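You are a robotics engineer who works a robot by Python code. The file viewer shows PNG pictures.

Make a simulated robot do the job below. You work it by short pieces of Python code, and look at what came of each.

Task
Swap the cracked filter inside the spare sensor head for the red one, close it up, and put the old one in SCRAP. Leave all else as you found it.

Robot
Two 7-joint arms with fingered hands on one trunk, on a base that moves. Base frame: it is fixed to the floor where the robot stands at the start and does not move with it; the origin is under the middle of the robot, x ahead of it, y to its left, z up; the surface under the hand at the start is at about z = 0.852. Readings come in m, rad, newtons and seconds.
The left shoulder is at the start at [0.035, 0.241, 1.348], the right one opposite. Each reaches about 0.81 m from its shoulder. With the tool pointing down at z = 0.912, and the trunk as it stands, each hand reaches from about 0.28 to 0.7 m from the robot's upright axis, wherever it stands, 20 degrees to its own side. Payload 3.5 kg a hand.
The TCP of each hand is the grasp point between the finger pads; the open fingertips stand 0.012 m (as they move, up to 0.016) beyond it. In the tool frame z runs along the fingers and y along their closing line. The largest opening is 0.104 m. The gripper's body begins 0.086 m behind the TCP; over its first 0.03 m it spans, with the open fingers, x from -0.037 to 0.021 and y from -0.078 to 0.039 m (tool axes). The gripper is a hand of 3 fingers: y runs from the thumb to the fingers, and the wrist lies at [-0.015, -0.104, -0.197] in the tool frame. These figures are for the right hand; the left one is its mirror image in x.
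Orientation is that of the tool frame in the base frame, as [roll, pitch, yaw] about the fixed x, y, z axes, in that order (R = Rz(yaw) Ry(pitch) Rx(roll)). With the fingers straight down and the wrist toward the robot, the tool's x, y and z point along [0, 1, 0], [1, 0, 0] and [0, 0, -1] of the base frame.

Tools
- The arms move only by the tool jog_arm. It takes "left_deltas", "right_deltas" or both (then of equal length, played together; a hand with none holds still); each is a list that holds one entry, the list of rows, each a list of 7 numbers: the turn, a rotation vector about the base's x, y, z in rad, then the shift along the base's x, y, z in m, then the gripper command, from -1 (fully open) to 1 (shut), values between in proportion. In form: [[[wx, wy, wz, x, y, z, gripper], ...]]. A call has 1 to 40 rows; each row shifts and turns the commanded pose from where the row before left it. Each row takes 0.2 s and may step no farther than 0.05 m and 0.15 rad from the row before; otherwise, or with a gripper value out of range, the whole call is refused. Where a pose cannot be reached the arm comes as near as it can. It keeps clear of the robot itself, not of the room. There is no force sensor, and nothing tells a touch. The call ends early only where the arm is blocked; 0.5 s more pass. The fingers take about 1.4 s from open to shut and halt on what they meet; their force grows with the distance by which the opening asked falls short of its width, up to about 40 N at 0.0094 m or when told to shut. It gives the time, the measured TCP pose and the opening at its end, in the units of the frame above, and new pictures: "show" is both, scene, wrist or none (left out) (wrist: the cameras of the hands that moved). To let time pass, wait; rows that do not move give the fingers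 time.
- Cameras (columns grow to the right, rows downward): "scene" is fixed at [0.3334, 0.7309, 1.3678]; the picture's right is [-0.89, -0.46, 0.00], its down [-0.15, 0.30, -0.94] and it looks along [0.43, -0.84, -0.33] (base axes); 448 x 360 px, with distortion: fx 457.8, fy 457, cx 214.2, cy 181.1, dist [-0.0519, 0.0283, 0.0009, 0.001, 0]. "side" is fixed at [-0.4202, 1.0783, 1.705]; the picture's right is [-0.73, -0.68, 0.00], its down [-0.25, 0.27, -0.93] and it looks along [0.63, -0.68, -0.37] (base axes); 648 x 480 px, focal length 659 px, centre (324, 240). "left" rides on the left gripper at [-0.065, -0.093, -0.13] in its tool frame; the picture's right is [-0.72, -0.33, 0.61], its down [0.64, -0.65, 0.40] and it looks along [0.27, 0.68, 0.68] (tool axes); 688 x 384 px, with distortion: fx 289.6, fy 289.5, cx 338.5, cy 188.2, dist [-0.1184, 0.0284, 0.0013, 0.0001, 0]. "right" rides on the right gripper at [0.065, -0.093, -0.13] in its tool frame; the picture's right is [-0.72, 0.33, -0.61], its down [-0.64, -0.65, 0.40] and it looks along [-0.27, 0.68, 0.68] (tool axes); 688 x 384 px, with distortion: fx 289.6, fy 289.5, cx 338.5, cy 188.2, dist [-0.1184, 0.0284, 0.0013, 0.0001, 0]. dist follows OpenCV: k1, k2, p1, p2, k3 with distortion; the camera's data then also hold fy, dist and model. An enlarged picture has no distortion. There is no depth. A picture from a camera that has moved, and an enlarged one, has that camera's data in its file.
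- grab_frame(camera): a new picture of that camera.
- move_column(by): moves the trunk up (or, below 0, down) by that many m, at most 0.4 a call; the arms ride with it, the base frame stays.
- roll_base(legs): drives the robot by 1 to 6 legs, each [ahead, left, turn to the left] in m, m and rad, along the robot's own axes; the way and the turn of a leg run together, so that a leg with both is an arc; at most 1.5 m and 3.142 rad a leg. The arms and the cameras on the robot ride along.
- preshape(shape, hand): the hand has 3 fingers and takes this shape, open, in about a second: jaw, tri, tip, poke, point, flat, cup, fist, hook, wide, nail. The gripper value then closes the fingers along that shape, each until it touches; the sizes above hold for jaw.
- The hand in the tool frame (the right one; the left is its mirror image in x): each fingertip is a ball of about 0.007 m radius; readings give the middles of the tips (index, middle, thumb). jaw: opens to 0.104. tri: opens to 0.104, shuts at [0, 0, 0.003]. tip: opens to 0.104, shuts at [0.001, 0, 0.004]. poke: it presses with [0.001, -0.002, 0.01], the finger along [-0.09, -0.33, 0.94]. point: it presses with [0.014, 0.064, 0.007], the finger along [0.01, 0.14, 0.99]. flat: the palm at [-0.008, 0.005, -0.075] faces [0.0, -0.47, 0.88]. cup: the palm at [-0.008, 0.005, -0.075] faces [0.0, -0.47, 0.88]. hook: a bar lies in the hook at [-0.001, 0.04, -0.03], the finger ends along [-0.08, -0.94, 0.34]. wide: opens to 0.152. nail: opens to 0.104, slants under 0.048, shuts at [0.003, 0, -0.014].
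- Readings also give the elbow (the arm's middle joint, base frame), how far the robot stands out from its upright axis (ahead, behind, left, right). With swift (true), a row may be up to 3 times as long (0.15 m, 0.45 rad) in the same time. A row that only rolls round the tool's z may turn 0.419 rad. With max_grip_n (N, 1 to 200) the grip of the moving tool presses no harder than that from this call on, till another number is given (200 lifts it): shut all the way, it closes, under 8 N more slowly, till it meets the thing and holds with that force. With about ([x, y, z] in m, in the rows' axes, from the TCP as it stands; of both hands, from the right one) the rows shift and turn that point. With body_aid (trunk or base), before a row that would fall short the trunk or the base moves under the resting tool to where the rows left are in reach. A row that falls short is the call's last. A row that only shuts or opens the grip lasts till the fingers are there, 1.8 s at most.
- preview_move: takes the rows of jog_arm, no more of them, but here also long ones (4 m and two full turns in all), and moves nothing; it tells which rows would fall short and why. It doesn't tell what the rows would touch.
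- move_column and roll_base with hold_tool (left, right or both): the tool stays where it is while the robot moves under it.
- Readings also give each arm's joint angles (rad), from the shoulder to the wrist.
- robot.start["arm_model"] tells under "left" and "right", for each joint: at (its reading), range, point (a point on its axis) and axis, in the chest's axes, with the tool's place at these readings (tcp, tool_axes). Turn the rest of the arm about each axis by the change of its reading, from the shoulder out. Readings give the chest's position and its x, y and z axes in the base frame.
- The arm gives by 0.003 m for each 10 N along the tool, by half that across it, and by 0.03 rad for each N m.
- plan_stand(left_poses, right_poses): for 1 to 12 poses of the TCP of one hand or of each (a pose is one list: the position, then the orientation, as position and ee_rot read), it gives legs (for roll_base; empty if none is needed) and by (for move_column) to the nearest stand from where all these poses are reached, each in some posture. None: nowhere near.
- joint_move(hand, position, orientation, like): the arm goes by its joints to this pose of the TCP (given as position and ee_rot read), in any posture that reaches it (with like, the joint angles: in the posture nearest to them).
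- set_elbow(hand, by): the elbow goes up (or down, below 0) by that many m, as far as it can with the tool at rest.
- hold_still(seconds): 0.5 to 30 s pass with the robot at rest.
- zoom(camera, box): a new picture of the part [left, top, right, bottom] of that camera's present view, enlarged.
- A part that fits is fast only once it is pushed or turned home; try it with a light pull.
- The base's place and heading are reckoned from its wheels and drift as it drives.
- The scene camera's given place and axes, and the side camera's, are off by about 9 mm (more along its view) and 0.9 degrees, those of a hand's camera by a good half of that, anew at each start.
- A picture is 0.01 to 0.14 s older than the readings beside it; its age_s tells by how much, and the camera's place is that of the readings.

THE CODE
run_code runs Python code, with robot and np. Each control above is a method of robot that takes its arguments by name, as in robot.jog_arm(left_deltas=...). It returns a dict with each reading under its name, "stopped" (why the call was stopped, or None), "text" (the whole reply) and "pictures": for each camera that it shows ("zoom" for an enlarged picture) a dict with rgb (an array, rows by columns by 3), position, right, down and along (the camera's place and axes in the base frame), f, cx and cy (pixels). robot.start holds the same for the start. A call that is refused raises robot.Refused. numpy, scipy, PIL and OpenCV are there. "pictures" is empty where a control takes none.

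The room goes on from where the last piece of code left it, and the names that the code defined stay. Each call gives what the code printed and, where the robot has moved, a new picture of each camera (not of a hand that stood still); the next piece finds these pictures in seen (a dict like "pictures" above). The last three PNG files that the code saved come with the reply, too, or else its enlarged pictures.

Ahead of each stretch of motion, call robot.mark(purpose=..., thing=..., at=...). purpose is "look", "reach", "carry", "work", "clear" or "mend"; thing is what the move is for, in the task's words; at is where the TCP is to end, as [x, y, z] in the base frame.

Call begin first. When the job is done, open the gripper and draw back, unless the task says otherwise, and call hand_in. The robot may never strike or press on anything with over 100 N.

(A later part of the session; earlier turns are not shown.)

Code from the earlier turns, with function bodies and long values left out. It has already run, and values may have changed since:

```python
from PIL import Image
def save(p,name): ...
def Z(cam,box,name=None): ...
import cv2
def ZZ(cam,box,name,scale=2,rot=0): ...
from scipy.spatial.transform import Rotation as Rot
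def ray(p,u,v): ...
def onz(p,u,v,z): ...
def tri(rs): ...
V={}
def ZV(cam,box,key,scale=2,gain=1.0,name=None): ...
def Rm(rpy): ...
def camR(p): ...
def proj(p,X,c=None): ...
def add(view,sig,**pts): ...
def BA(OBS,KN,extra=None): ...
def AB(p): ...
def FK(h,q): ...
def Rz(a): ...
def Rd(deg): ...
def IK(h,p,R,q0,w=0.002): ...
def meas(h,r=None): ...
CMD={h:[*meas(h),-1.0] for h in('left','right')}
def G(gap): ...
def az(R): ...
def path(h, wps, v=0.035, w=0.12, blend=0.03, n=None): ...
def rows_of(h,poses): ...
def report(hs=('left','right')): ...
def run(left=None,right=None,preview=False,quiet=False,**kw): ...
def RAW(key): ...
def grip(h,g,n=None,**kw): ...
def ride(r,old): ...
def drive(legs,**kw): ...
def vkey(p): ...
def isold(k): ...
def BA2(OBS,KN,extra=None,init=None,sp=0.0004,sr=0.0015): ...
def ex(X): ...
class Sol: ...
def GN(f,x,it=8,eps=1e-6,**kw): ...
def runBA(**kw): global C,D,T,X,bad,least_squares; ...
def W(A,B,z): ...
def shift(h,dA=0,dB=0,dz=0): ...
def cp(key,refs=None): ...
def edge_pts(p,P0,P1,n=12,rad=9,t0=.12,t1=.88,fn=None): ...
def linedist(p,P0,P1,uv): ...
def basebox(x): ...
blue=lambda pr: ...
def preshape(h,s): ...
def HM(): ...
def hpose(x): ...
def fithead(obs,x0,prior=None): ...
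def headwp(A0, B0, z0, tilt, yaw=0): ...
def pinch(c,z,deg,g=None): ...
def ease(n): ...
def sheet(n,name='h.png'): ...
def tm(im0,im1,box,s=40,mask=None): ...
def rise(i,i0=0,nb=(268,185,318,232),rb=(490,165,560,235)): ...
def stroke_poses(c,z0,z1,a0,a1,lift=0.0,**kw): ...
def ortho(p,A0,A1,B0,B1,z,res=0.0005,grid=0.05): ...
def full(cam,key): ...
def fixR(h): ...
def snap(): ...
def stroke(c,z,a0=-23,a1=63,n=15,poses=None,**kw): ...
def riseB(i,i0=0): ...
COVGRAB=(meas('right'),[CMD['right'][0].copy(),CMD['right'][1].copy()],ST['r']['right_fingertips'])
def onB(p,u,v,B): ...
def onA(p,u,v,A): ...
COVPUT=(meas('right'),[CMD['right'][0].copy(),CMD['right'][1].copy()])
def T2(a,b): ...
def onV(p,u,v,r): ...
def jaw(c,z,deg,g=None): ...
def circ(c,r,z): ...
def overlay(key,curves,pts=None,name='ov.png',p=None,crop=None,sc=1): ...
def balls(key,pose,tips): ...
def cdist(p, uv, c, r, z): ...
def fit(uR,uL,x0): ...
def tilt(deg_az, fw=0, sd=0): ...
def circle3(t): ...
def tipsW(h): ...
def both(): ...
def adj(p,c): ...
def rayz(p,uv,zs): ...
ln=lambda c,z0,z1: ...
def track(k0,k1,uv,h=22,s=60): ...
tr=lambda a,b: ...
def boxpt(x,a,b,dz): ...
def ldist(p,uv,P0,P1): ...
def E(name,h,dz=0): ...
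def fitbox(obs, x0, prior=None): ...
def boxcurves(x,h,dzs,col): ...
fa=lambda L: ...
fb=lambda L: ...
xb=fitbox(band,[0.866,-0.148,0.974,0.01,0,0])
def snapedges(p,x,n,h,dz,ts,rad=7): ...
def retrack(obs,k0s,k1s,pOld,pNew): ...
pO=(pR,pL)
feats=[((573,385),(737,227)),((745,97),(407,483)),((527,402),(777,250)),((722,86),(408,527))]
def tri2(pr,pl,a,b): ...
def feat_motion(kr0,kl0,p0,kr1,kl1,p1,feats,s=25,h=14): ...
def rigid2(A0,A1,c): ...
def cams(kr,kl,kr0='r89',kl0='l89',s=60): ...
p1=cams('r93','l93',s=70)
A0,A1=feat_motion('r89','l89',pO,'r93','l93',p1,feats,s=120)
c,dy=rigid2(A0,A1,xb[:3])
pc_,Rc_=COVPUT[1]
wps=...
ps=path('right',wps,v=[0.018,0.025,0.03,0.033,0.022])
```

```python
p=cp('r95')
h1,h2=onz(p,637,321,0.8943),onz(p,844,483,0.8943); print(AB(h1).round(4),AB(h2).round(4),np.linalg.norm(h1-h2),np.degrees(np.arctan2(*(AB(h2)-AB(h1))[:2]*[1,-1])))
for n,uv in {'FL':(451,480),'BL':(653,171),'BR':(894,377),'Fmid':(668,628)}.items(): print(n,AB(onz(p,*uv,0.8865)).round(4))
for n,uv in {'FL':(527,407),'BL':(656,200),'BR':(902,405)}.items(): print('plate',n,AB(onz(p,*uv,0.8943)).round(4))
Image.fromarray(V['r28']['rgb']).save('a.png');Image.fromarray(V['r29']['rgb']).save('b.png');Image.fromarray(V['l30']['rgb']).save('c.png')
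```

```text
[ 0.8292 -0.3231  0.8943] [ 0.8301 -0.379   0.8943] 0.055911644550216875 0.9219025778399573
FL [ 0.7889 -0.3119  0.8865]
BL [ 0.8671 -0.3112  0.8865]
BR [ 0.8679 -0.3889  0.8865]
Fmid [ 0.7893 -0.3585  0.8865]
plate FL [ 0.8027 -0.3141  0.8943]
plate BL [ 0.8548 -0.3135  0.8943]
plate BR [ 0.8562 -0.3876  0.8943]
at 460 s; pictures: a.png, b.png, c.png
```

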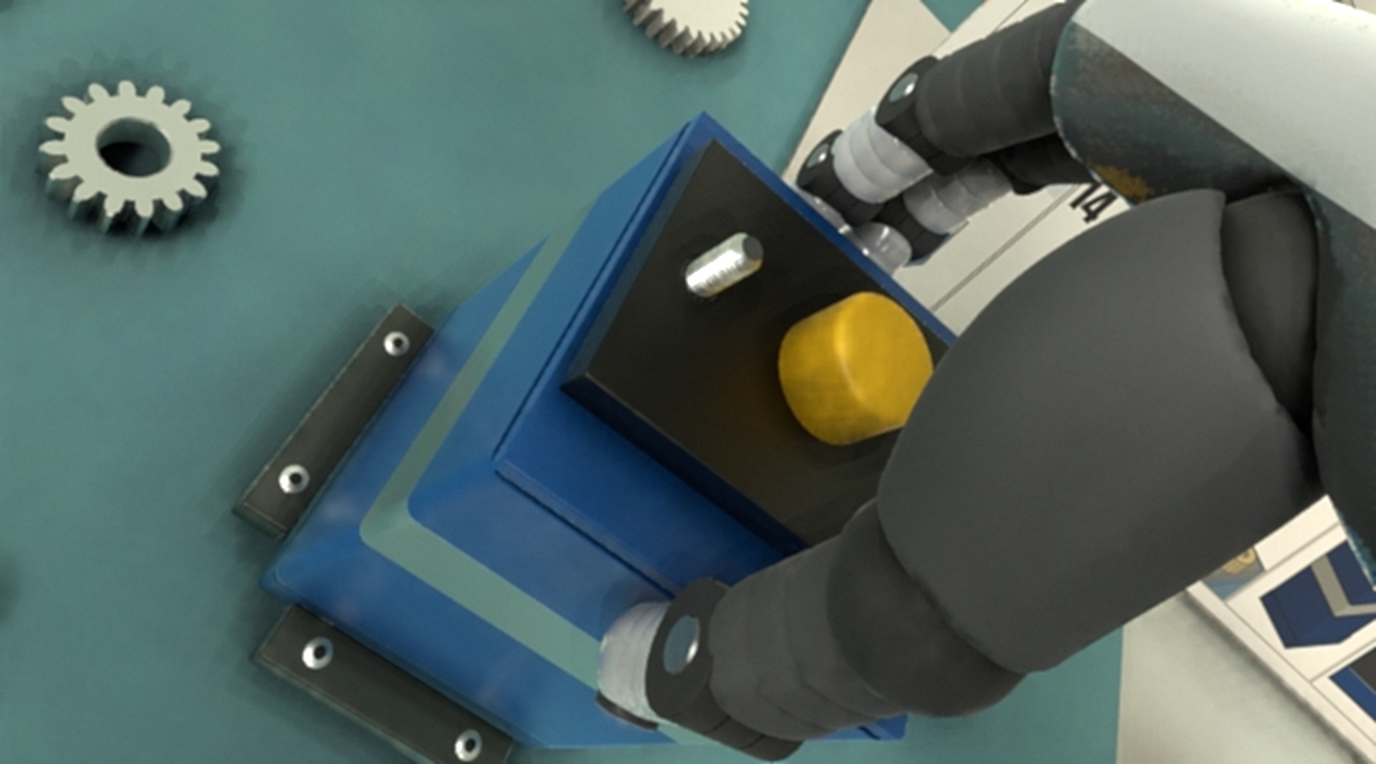

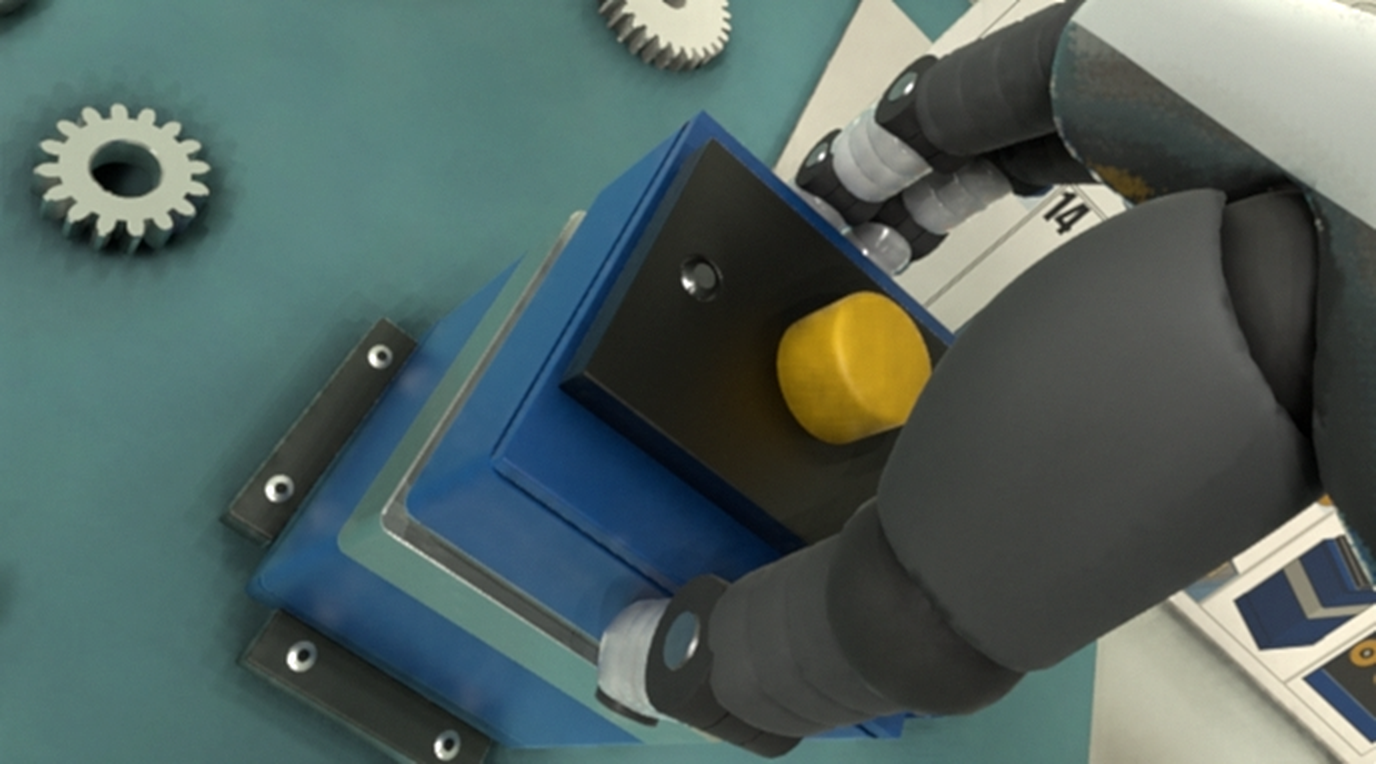

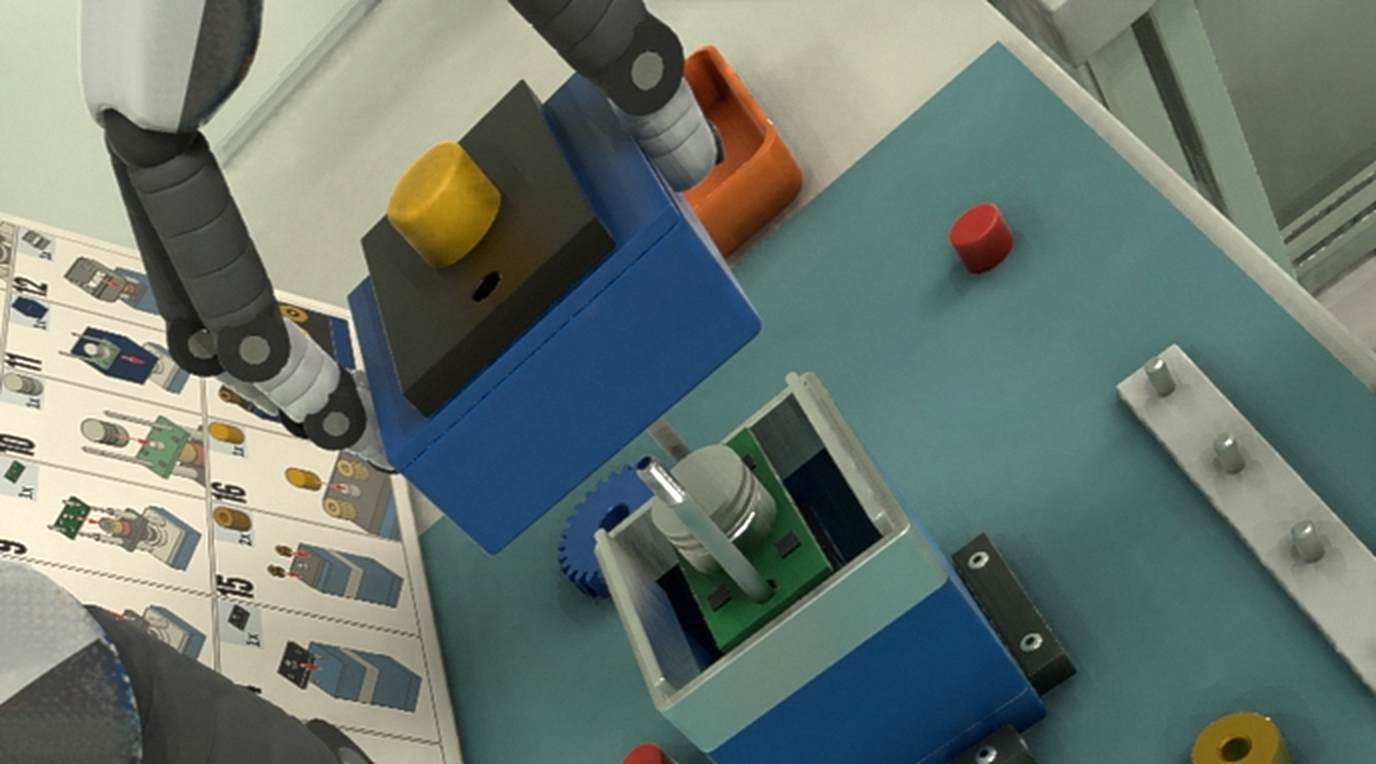

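```python
pg=shift('right',-0.0012,0,-0.03)
ps=path('right',[(pg,None,G(0.086))],v=0.009)
r=run(right=ps+[(pg,Rc_,1.0)],max_grip_n=10)
print(tipsW('right'),r['right_fingertips'])
for box in ([170,130,440,364],):
    pass
ZV('right',[170,130,440,360],'r96',2,1.5); print(V['r96']['f'],V['r96']['cx'],V['r96']['cy'])
def tooldir(key,uv):
    p=V[key]; return np.array([(uv[0]-p['cx'])/p['f'],(uv[1]-p['cy'])/p['f']])
def warp_to(k0,k1):
    a,b=V[k0],V[k1]; s=b['f']/a['f']; M=np.array([[s,0,b['cx']-s*a['cx']+0.5*(s-1)],[0,s,b['cy']-s*a['cy']+0.5*(s-1)]]); return cv2.warpAffine(np.asarray(a['rgb']),M,(1376,764))
V['r29w']=dict(V['r96']); V['r29w']['rgb']=warp_to('r29','r96')
Image.fromarray(((V['r29w']['rgb'].astype(float)*1.1+V['r96']['rgb'])/2).clip(0,255).astype(np.uint8)).save('a.png')
```

```text
right pos [ 0.8971 -0.0456  0.8786] room [ 0.8274 -0.3497  0.8786] az 20.9 err mm [-1.1  2.7 -0.4] mrad [-1.  2.  3.] gap 0.0749 q [ 0.05  0.84 -0.49  1.85  0.34 -0.88  0.69]
t 462.1 stopped None chest [0.418, 0.1177, 1.3492]
[[ 0.8711 -0.3423  0.8741]
 [ 0.8716 -0.3598  0.8745]
 [ 0.7832 -0.3499  0.8755]] [[0.0067, 0.0438, 0.0044], [-0.0108, 0.044, 0.004], [0.0005, -0.0442, 0.0032]]
897.4 804.2 189.4
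at 462 s; pictures: scene, right, side, r96.png, a.png
```

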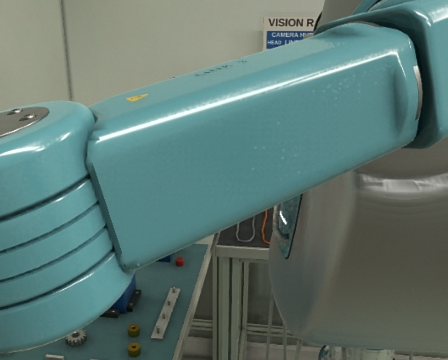

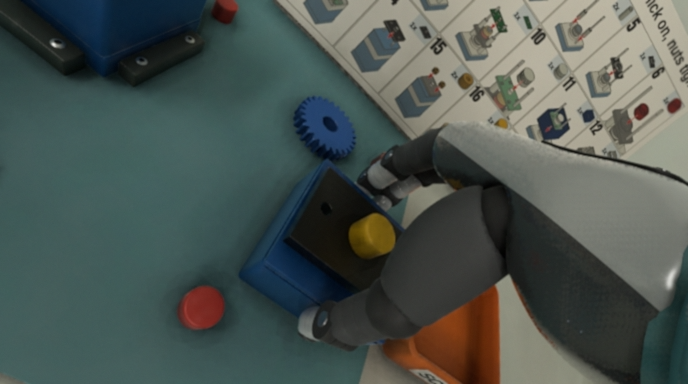

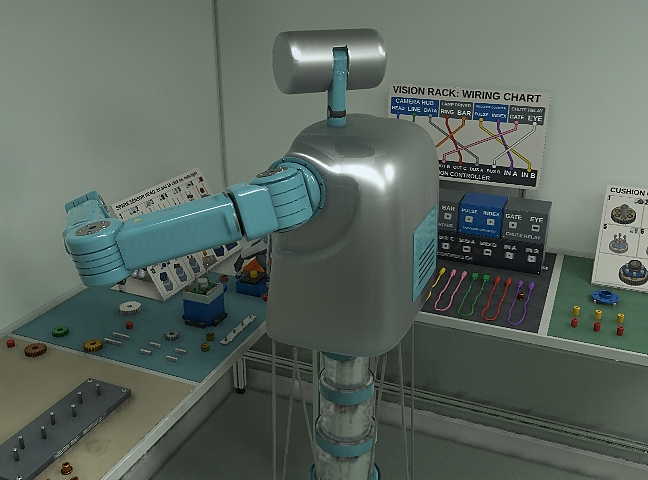

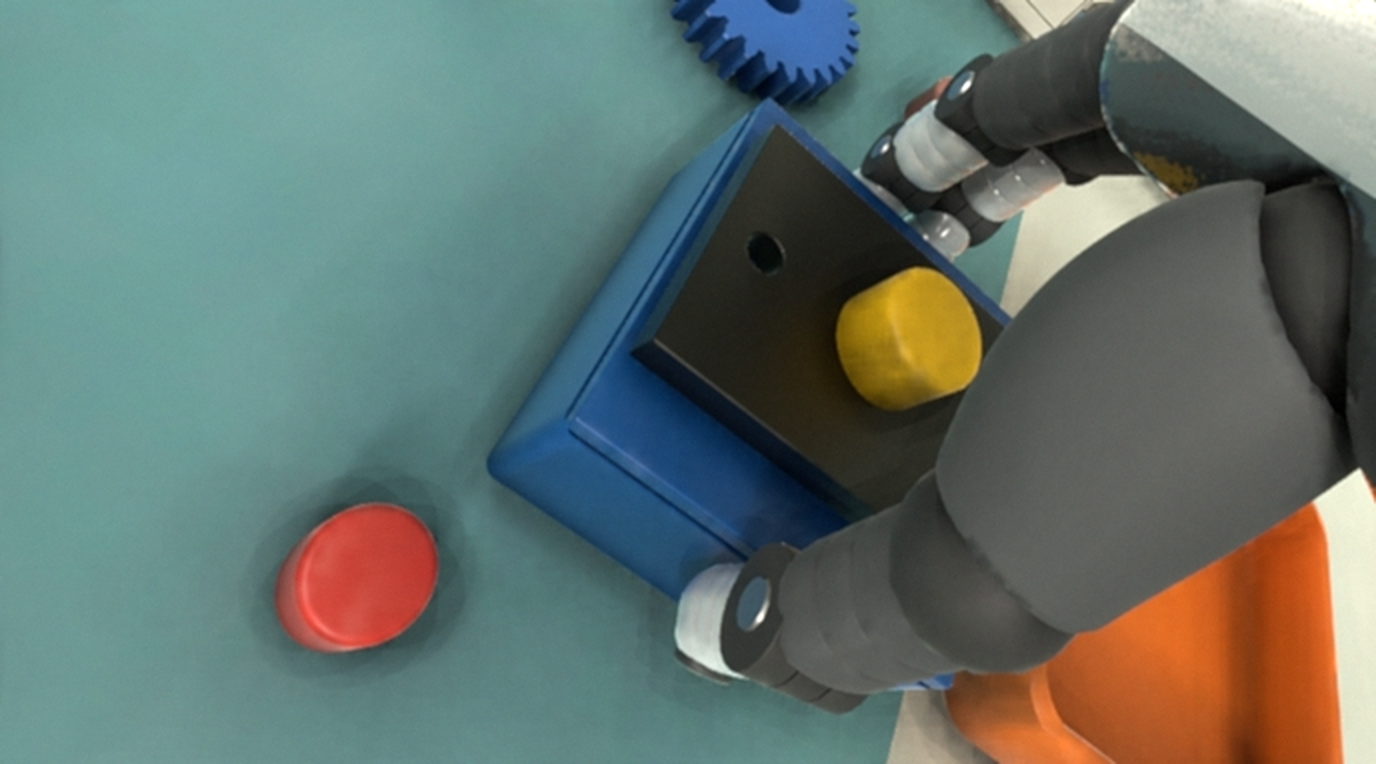

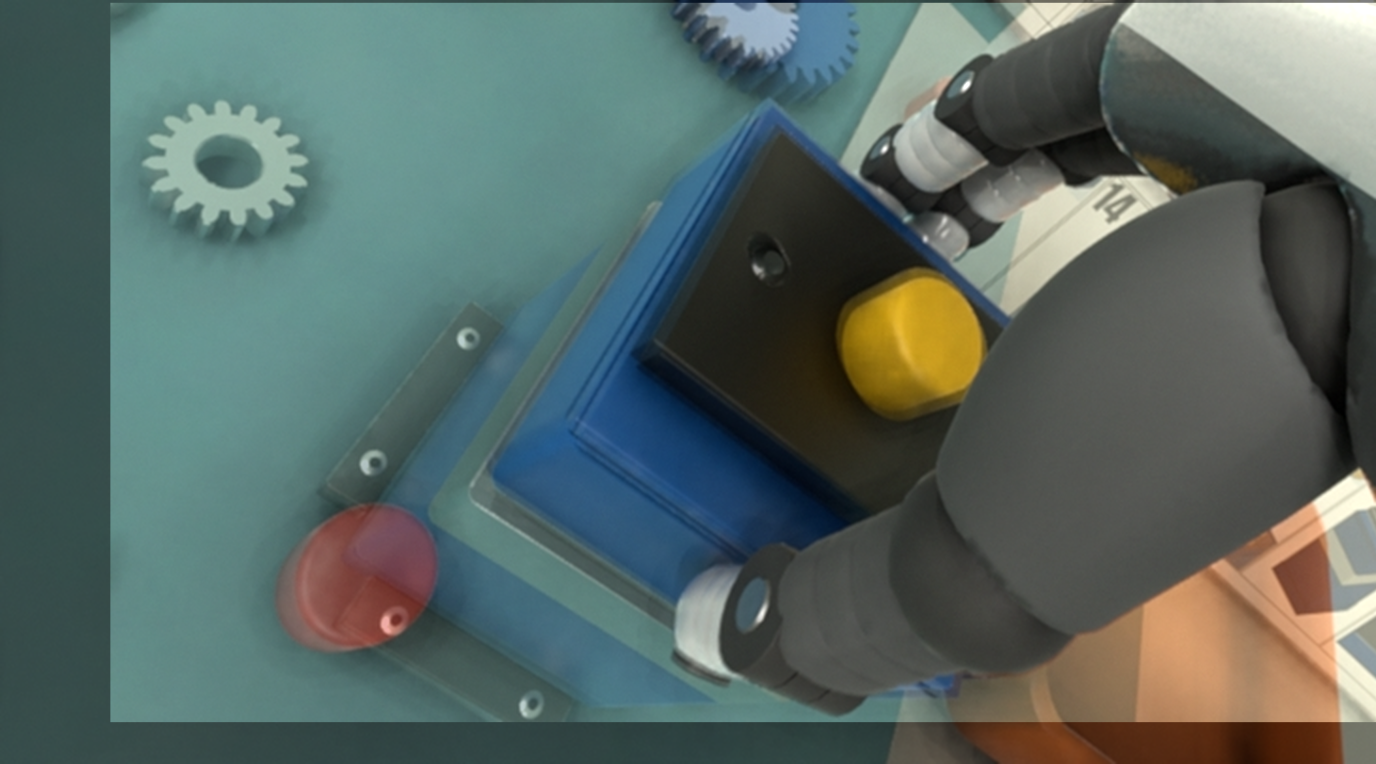

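```python
p1=cams('r94','l94',s=75)
RA=tri2(*p1,(923,118),(479,262)); print('rod A',RA.round(4))
RBt=AB(onz(p1[1],402,98,RA[2])); print('rod B',RBt.round(4))
robot.mark(purpose='carry',thing='cover of the sensor head',at=[float(x) for x in COVGRAB[1][0]])
RC=Rd(20.7); ph=W(0.8675,-0.1485,0.998)-np.array([-0.001,0.0026,-0.001])
wps=[(shift('right',0,0,0.05),None,None),(W(0.836,-0.315,1.02),RC,None),(W(0.852,-0.235,1.042),None,None),(ph+[0,0,0.042],None,None),(ph+[0,0,0.03],None,None),(ph,None,None)]
ps=path('right',wps,v=[0.014,0.02,0.02,0.018,0.006,0.008])
print(len(ps)); print(np.array([AB(p[0]) for p in ps]).round(3))
r=run(right=ps); print(r['right_fingertips'])
ZV('right',[190,140,440,370],'r97',2,1.7)
ZV('left',[315,35,435,160],'l97',2,1.8)
```

```text
r94 refit [ 0.0017  0.0007  0.0001  0.0003 -0.0008  0.0004] 1.5
l94 refit [ 0.0002 -0.0003 -0.0001 -0.0001 -0.0001  0.    ] 0.5
rod A [ 0.8669 -0.1218  0.9977]
rod B [ 0.8681 -0.1765  0.9977]
25
[[ 0.828 -0.353  0.884]
 [ 0.828 -0.353  0.896]
 [ 0.828 -0.353  0.91 ]
 [ 0.828 -0.352  0.924]
 [ 0.829 -0.348  0.94 ]
 [ 0.83  -0.341  0.958]
 [ 0.832 -0.333  0.977]
 [ 0.834 -0.325  0.995]
 [ 0.836 -0.317  1.012]
 [ 0.838 -0.303  1.023]
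 [ 0.842 -0.285  1.028]
 [ 0.846 -0.266  1.034]
 [ 0.85  -0.247  1.039]
 [ 0.853 -0.229  1.041]
 [ 0.856 -0.211  1.042]
 [ 0.86  -0.194  1.042]
 [ 0.863 -0.176  1.041]
 [ 0.866 -0.16   1.041]
 [ 0.867 -0.152  1.037]
 [ 0.868 -0.151  1.031]
 [ 0.868 -0.151  1.024]
 [ 0.868 -0.151  1.016]
 [ 0.868 -0.151  1.009]
 [ 0.868 -0.151  1.002]
 [ 0.868 -0.151  0.999]]
right pos [0.8666 0.158  0.9991] room [ 0.8684 -0.1479  0.9991] az 20.9 err mm [-0.4  3.4  0.1] mrad [-3.  2.  4.] gap 0.0743 q [ 0.53  0.41 -0.81  2.    0.17 -1.58  0.86]
t 467.5 stopped None chest [0.4184, 0.1172, 1.3484]
[[0.0057, 0.044, 0.0048], [-0.0108, 0.044, 0.004], [-0.0011, -0.0437, 0.0032]]
at 468 s; pictures: scene, right, side, r97.png, l97.png
```

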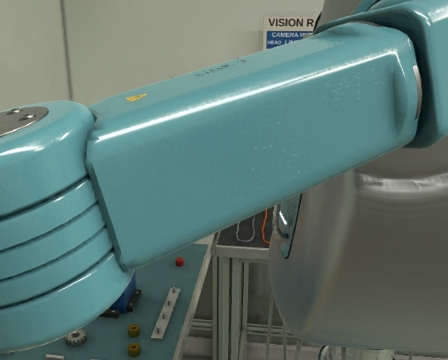

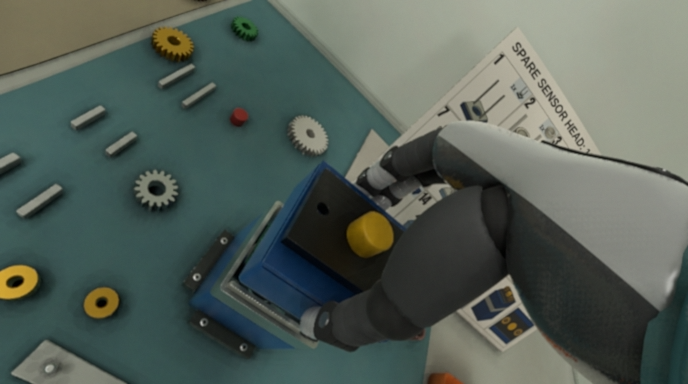

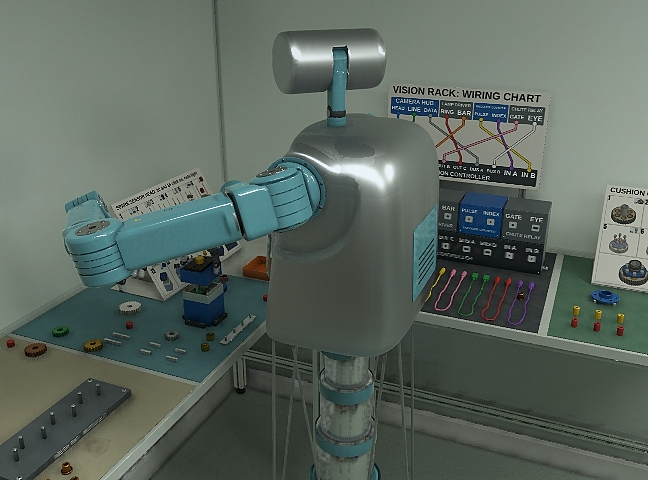

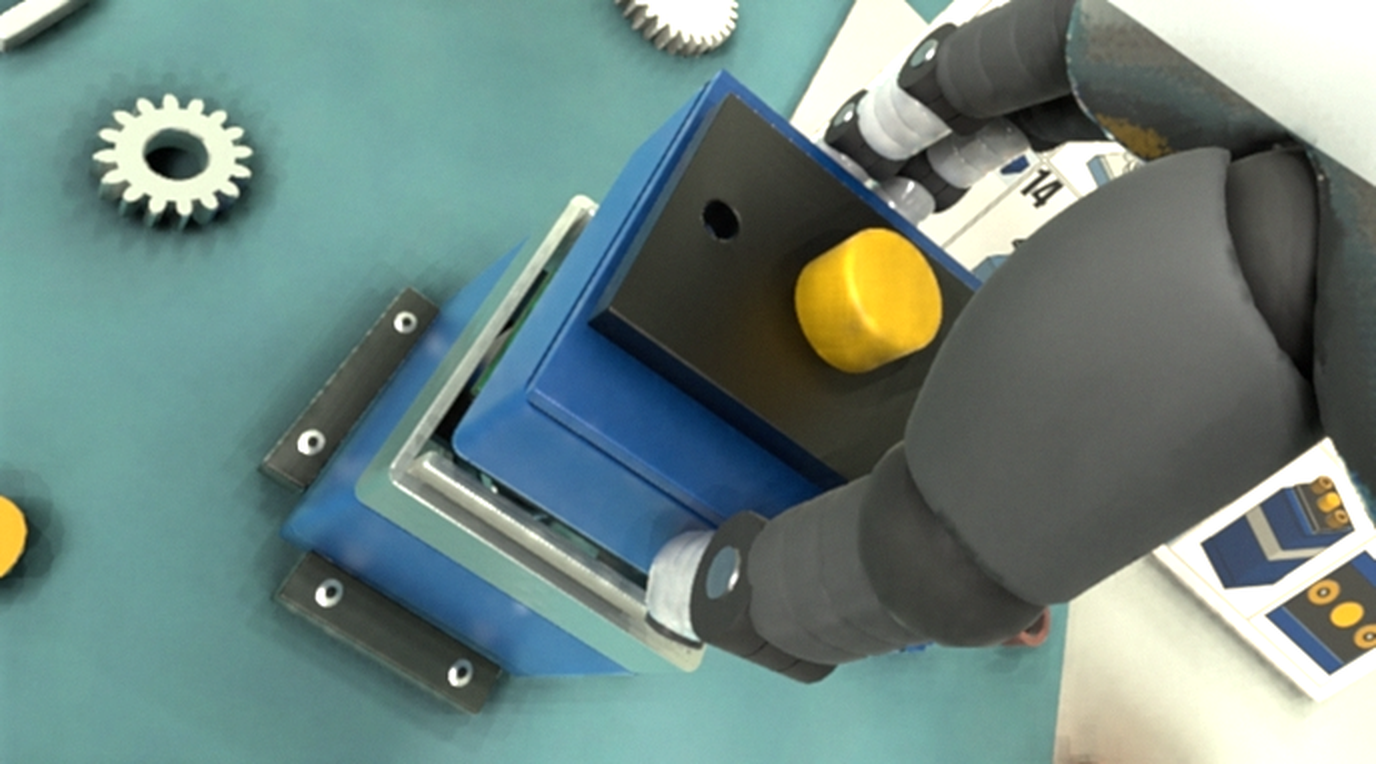

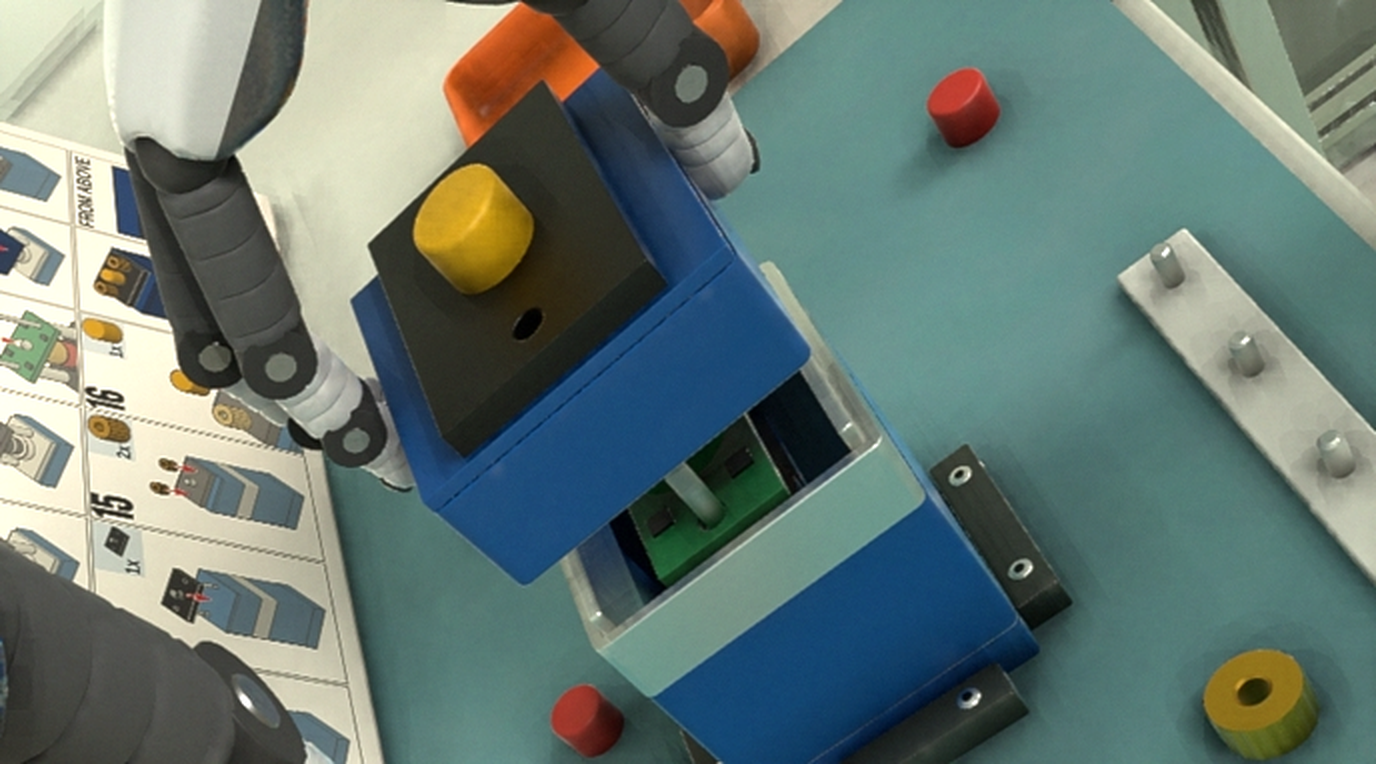

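```python
def spot(key,uv,h=16):
    # centre of a screw head by symmetry of its bright ring
    g=cv2.cvtColor(np.asarray(V[key]['rgb']),cv2.COLOR_RGB2GRAY).astype(float); u,v=int(uv[0]),int(uv[1]); w=g[v-h-4:v+h+4,u-h-4:u+h+4]
    m=(w>np.percentile(w,30)+0.35*(w.max()-np.percentile(w,30))).astype(np.uint8); cs,_=cv2.findContours(cv2.morphologyEx(m,cv2.MORPH_CLOSE,np.ones((3,3))),cv2.RETR_EXTERNAL,cv2.CHAIN_APPROX_NONE)
    c=min(cs,key=lambda c:np.linalg.norm(c[:,0].mean(0)-(h+4))-0.05*len(c)); e=cv2.fitEllipse(cv2.convexHull(c)); return (u-h-4+e[0][0]+.5,v-h-4+e[0][1]+.5)
SR2={'nL1':(405,322),'nL2':(311,441),'nF2':(329,593),'nF1':(460,672)}; SL2={'nF1':(960,475),'nF2':(1020,569),'nL2':(968,698)}
pR=cp('r97',SR2); pL=cp('l97',SL2); pC=(pR,pL)
print('hole A',T2((721,219),(528,323)))
print('plate FL',T2((608,307),(648,261)),'BL',T2((730,92),(445,437)))
print('cap top',T2((895,285),(456,207)))
print('band FL',T2((393,475),(882,437)),'ref',tri2(*p1,(527,403),(857,350)).round(4))
print('band BL',T2((580,198),(599,649)),'ref',tri2(*p1,(721,81),(508,618)).round(4))
print('cover FL top',T2((527,397),(731,246)),'BL top',T2((721,70),(427,500)))
print('cover FL bot',T2((455,442),(808,356)))
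for uv in ((368,245),(542,80)): print('plate right corners',AB(onz(pL,*uv,1.0165)).round(4))
Image.fromarray(V['l29']['rgb']).save('a.png')
```

```text
r97 refit [-0.0007 -0.0004 -0.0002 -0.0001  0.0002 -0.0002] 0.5
l97 refit [ 0.0001 -0.0003 -0.0001 -0.0001 -0.      0.    ] 0.2
hole A (array([ 0.8682, -0.1188,  1.0148]), np.float64(0.06))
plate FL (array([ 0.8424, -0.1101,  1.0139]), np.float64(0.06)) BL (array([ 0.8935, -0.1092,  1.0132]), np.float64(0.17))
cap top (array([ 0.8686, -0.1451,  1.0297]), np.float64(0.26))
band FL (array([ 0.8282, -0.1108,  0.9434]), np.float64(0.43)) ref [ 0.8284 -0.1103  0.9448]
band BL (array([ 0.9044, -0.1099,  0.9425]), np.float64(0.01)) ref [ 0.9037 -0.1096  0.943 ]
cover FL top (array([ 0.8288, -0.1093,  1.0053]), np.float64(0.26)) BL top (array([ 0.905 , -0.1075,  1.0053]), np.float64(0.01))
cover FL bot (array([ 0.8299, -0.1113,  0.9721]), np.float64(0.11))
plate right corners [ 0.8957 -0.1839  1.0165]
plate right corners [ 0.8446 -0.1863  1.0165]
at 468 s; pictures: a.png
```

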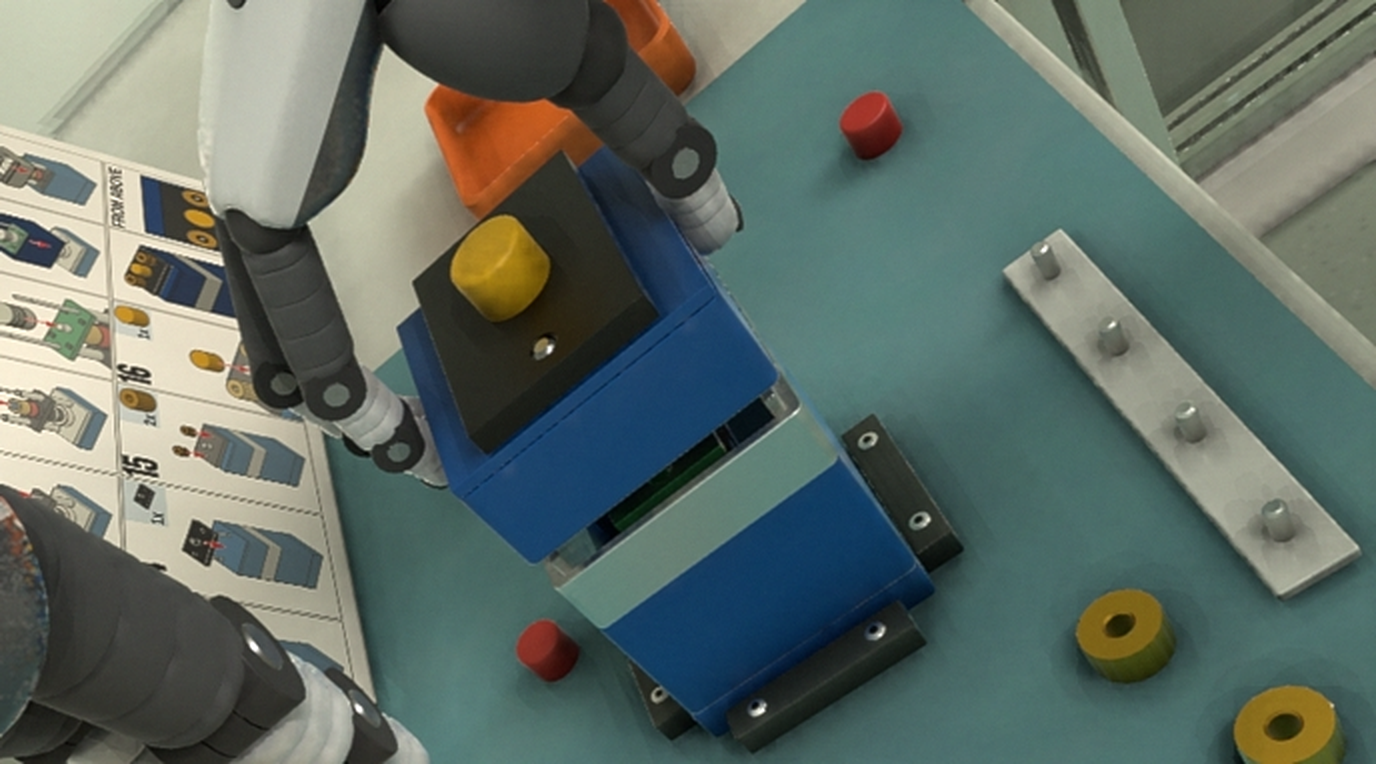

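```python
V['r96w']=dict(V['r97']); V['r96w']['rgb']=warp_to('r96','r97')
for uv in ((721,219),(608,307),(730,92),(527,397),(455,442),(870,300)): print(uv,np.round(np.array(uv)-track('r97','r96w',uv,h=20,s=20),1))
def boxpt2(x,a,b,dz): return boxpt(x,a,b,dz)
def fitpts(obs,x0):
    s=GN(lambda x:np.concatenate([proj(p,boxpt(x,*m))-np.array(uv) for p,m,uv in obs]),x0); print(s.x[:3].round(4),'yaw %.2f rx %.2f ry %.2f'%tuple(np.degrees(s.x[3:6])),s.fun.round(0)); return s.x
def plateobs(pR,pL,R_,L_,ha=0.0258,hb=0.0372):
    M={'hA':(0,0.0275,0),'FL':(-ha,hb,-0.0003),'BL':(ha,hb,-0.0003),'FR':(-ha,-hb,-0.0003),'BR':(ha,-hb,-0.0003)}
    return [(pR,M[k],uv) for k,uv in R_.items()]+[(pL,M[k],uv) for k,uv in L_.items()]
xp=fitpts(plateobs(pR,pL,{'hA':(721,219),'FL':(608,307),'BL':(730,92)},{'hA':(528,323),'FL':(648,261),'BL':(445,437),'BR':(368,245),'FR':(542,80)}),[0.868,-0.146,1.015,0.02,0,0])
pR9=cp('r29',{'nL1':(380,356),'nL2':(279,488),'nF2':(301,656),'nF1':(446,745)}); pL9=cp('l29',{'nF1':(868,440),'nF2':(920,521),'nL2':(875,632),'nL1':(757,708)})
xp9=fitpts(plateobs(pR9,pL9,{'hA':(701,278),'FL':(580,372),'BL':(713,140)},{'hA':(544,346),'FL':(641,294),'BL':(470,436),'BR':(413,283),'FR':(563,152)}),[0.868,-0.146,0.998,0.02,0,0])
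print('holes now',AB(boxpt(xp,0,0.0275,-0.008)).round(4),AB(boxpt(xp,0,-0.0275,-0.008)).round(4))
print('holes then',AB(boxpt(xp9,0,0.0275,-0.008)).round(4),AB(boxpt(xp9,0,-0.0275,-0.008)).round(4))
```

```text
(721, 219) [-9.2  0.3]
(608, 307) [-7.2  2.4]
(730, 92) [-17.6 -20. ]
(527, 397) [-4.8  4.1]
weak match r96w (455, 442) 0.62
(455, 442) [-17.3   6.8]
(870, 300) [-4.2  7.8]
[ 0.869  -0.1467  1.0157] yaw 1.37 rx -2.71 ry 0.78 [ 1.  1. -0.  1. -1. -2.  0.  1. -0. -1. -2.  2. -0.  1.  1. -1.]
r29 refit [-0.0004 -0.0001 -0.0004  0.      0.0002 -0.    ] 0.5
l29 refit [ 0.0001  0.0006  0.0001  0.0001 -0.     -0.    ] 0.4
[ 0.8669 -0.1483  0.9976] yaw 0.89 rx 0.93 ry -0.25 [ 1.  1.  2.  1. -1. -4. -0. -0.  4.  1. -1.  2.  1.  0.  1. -1.]
holes now [ 0.8682 -0.1196  1.0064] [ 0.8696 -0.1745  1.009 ]
holes then [ 0.8665 -0.1206  0.9901] [ 0.8674 -0.1756  0.9892]
at 468 s; pictures: none, as the robot has not moved
```

```python
def about(h,c,rv,d):
    Rr=Rot.from_rotvec(W(*np.radians(rv))).as_matrix(); P,R=meas(h); p,Rc,g=CMD[h]
    return (p+(Rr@(P-c)+c-P)+W(*d),Rr@Rc,None)
r=run(right=path('right',[about('right',W(0.8689,-0.147,1.0077),(2.6,-0.7,0),(-0.0015,-0.0016,-0.003))],v=0.002,w=0.02))
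ZV('right',[190,140,440,370],'r98',2,1.7)
ZV('left',[315,35,435,160],'l98',2,1.8)
PR_={'hA':(721,219),'FL':(608,307),'BL':(730,92)}; PL_={'hA':(528,323),'FL':(648,261),'BL':(445,437),'BR':(368,245),'FR':(542,80)}
def cov(kr,kl,s=60,k0=('r97','l97')):
    pr=cp(kr,{n:track('r97',kr,uv,h=16,s=s) for n,uv in SR2.items()}); pl=cp(kl,{n:track('l97',kl,uv,h=18,s=15) for n,uv in SL2.items()})
    x=fitpts(plateobs(pr,pl,{k:track('r97',kr,uv,h=20,s=14) for k,uv in PR_.items()},{k:track('l97',kl,uv,h=16,s=s) for k,uv in PL_.items()}),xp)
    print('holes',AB(boxpt(x,0,0.0275,-0.008)).round(4),AB(boxpt(x,0,-0.0275,-0.008)).round(4)); return x,pr,pl
x,pR,pL=cov('r98','l98',30)
```

```text
right pos [0.8648 0.1557 0.9951] room [ 0.8659 -0.1495  0.9951] az 20.6 err mm [-1.3  2.8 -0.9] mrad [-2.  0. -2.] gap 0.0732 q [ 0.49  0.44 -0.78  2.01  0.18 -1.52  0.88]
t 468.8 stopped None chest [0.4184, 0.1173, 1.3484]
r98 refit [ 0.0007 -0.      0.0003 -0.     -0.0003  0.0001] 0.6
l98 refit [ 0.0001 -0.0002 -0.0001 -0.0001 -0.      0.    ] 0.2
[ 0.8676 -0.1484  1.0127] yaw 0.64 rx -0.70 ry -0.77 [ 1.  2. -1.  1. -1. -1.  1.  2. -3. -5. -2.  2. -1. -1.  1. -0.]
holes [ 0.8674 -0.121   1.0043] [ 0.868 -0.176  1.005]
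at 469 s; pictures: scene, side, r98.png, l98.png
```

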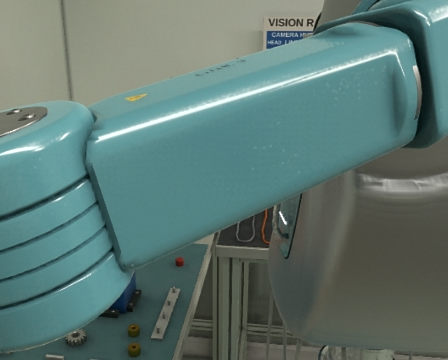

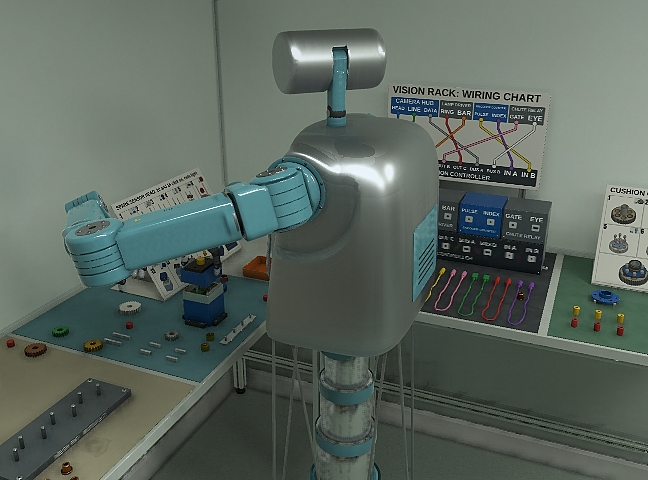

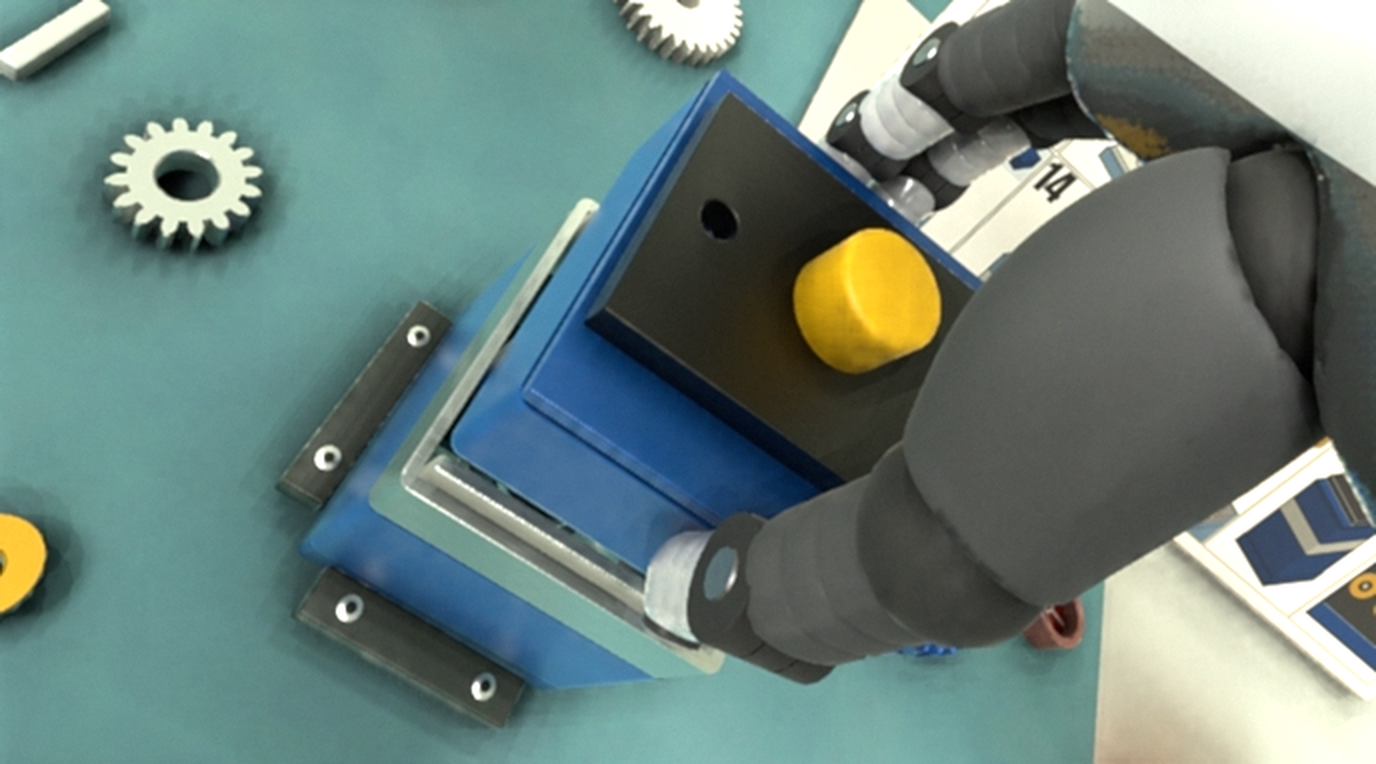

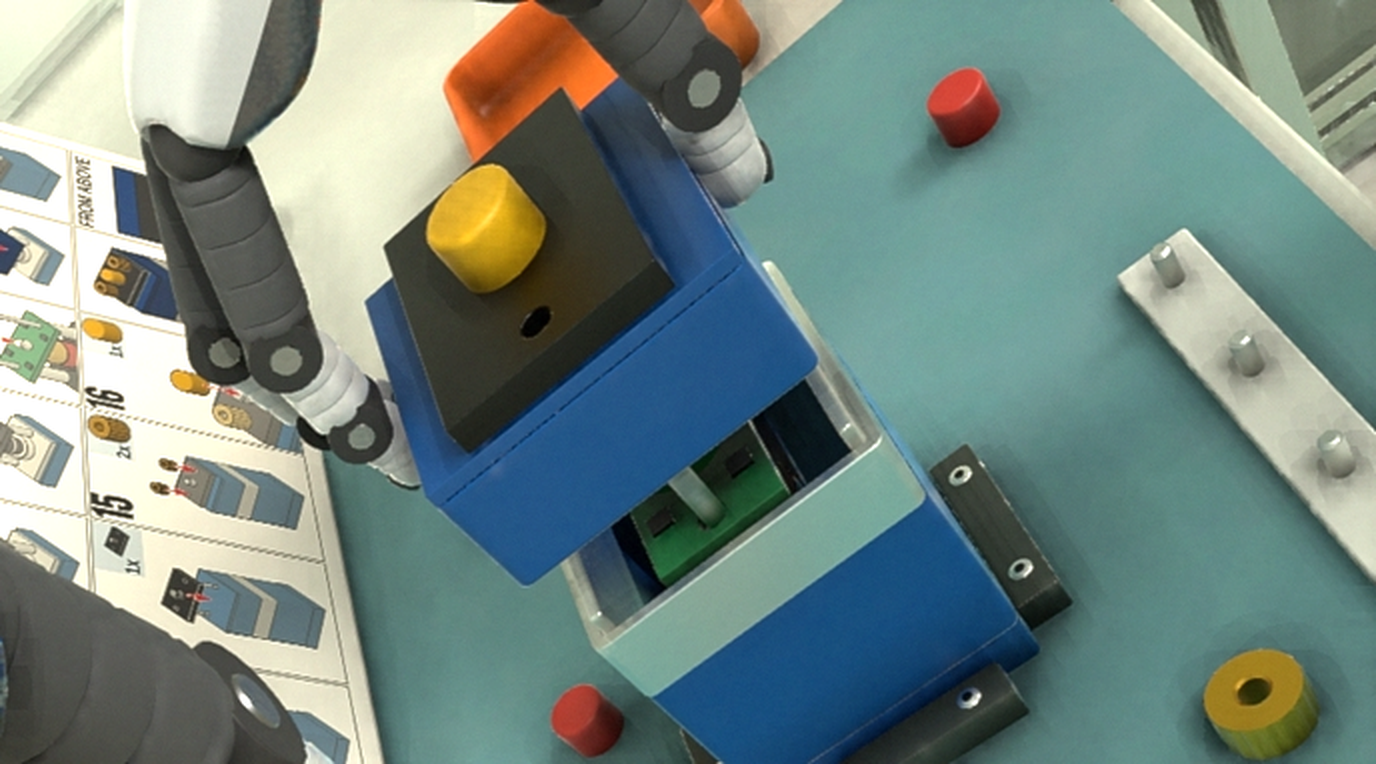

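```python
r=run(right=path('right',[(shift('right',-0.0005,0.0001,-0.009),None,None)],v=0.002))
ZV('right',[190,140,440,370],'r99',2,1.7)
ZV('left',[315,35,435,160],'l99',2,1.8)
x,pR,pL=cov('r99','l99',60)
for uv in ((608,307),(730,92),(527,397),(870,300)): print(uv,np.round(np.array(track('r97','r99',uv,h=20,s=12))-track('r97','r98',uv,h=20,s=12),1))
```

```text
right pos [0.8651 0.1546 0.9865] room [ 0.8658 -0.1506  0.9865] az 20.4 err mm [-0.5  1.7 -0.5] mrad [-2. -2. -4.] gap 0.0732 q [ 0.48  0.44 -0.79  2.    0.16 -1.5   0.88]
t 470.4 stopped None chest [0.4184, 0.1173, 1.3484]
r99 refit [ 0.0015  0.0021 -0.0001  0.0008 -0.0006  0.0005] 1.6
l99 refit [ 0.0002 -0.0002 -0.0001 -0.     -0.      0.    ] 0.1
weak match l99 (542, 80) 0.74
[ 0.8668 -0.1486  1.004 ] yaw 0.94 rx -0.98 ry -1.06 [ 2.  1. -0.  0. -1. -1.  2.  2. -1. -5. -1.  2. -1. -1.  2.  0.]
holes [ 0.8665 -0.1212  0.9955] [ 0.8674 -0.1762  0.9965]
(608, 307) [-0.1 -0. ]
(730, 92) [-0.7 -0.4]
(527, 397) [ 0.1 -0.1]
(870, 300) [ 0.2 -0.4]
at 470 s; pictures: scene, right, side, r99.png, l99.png
```

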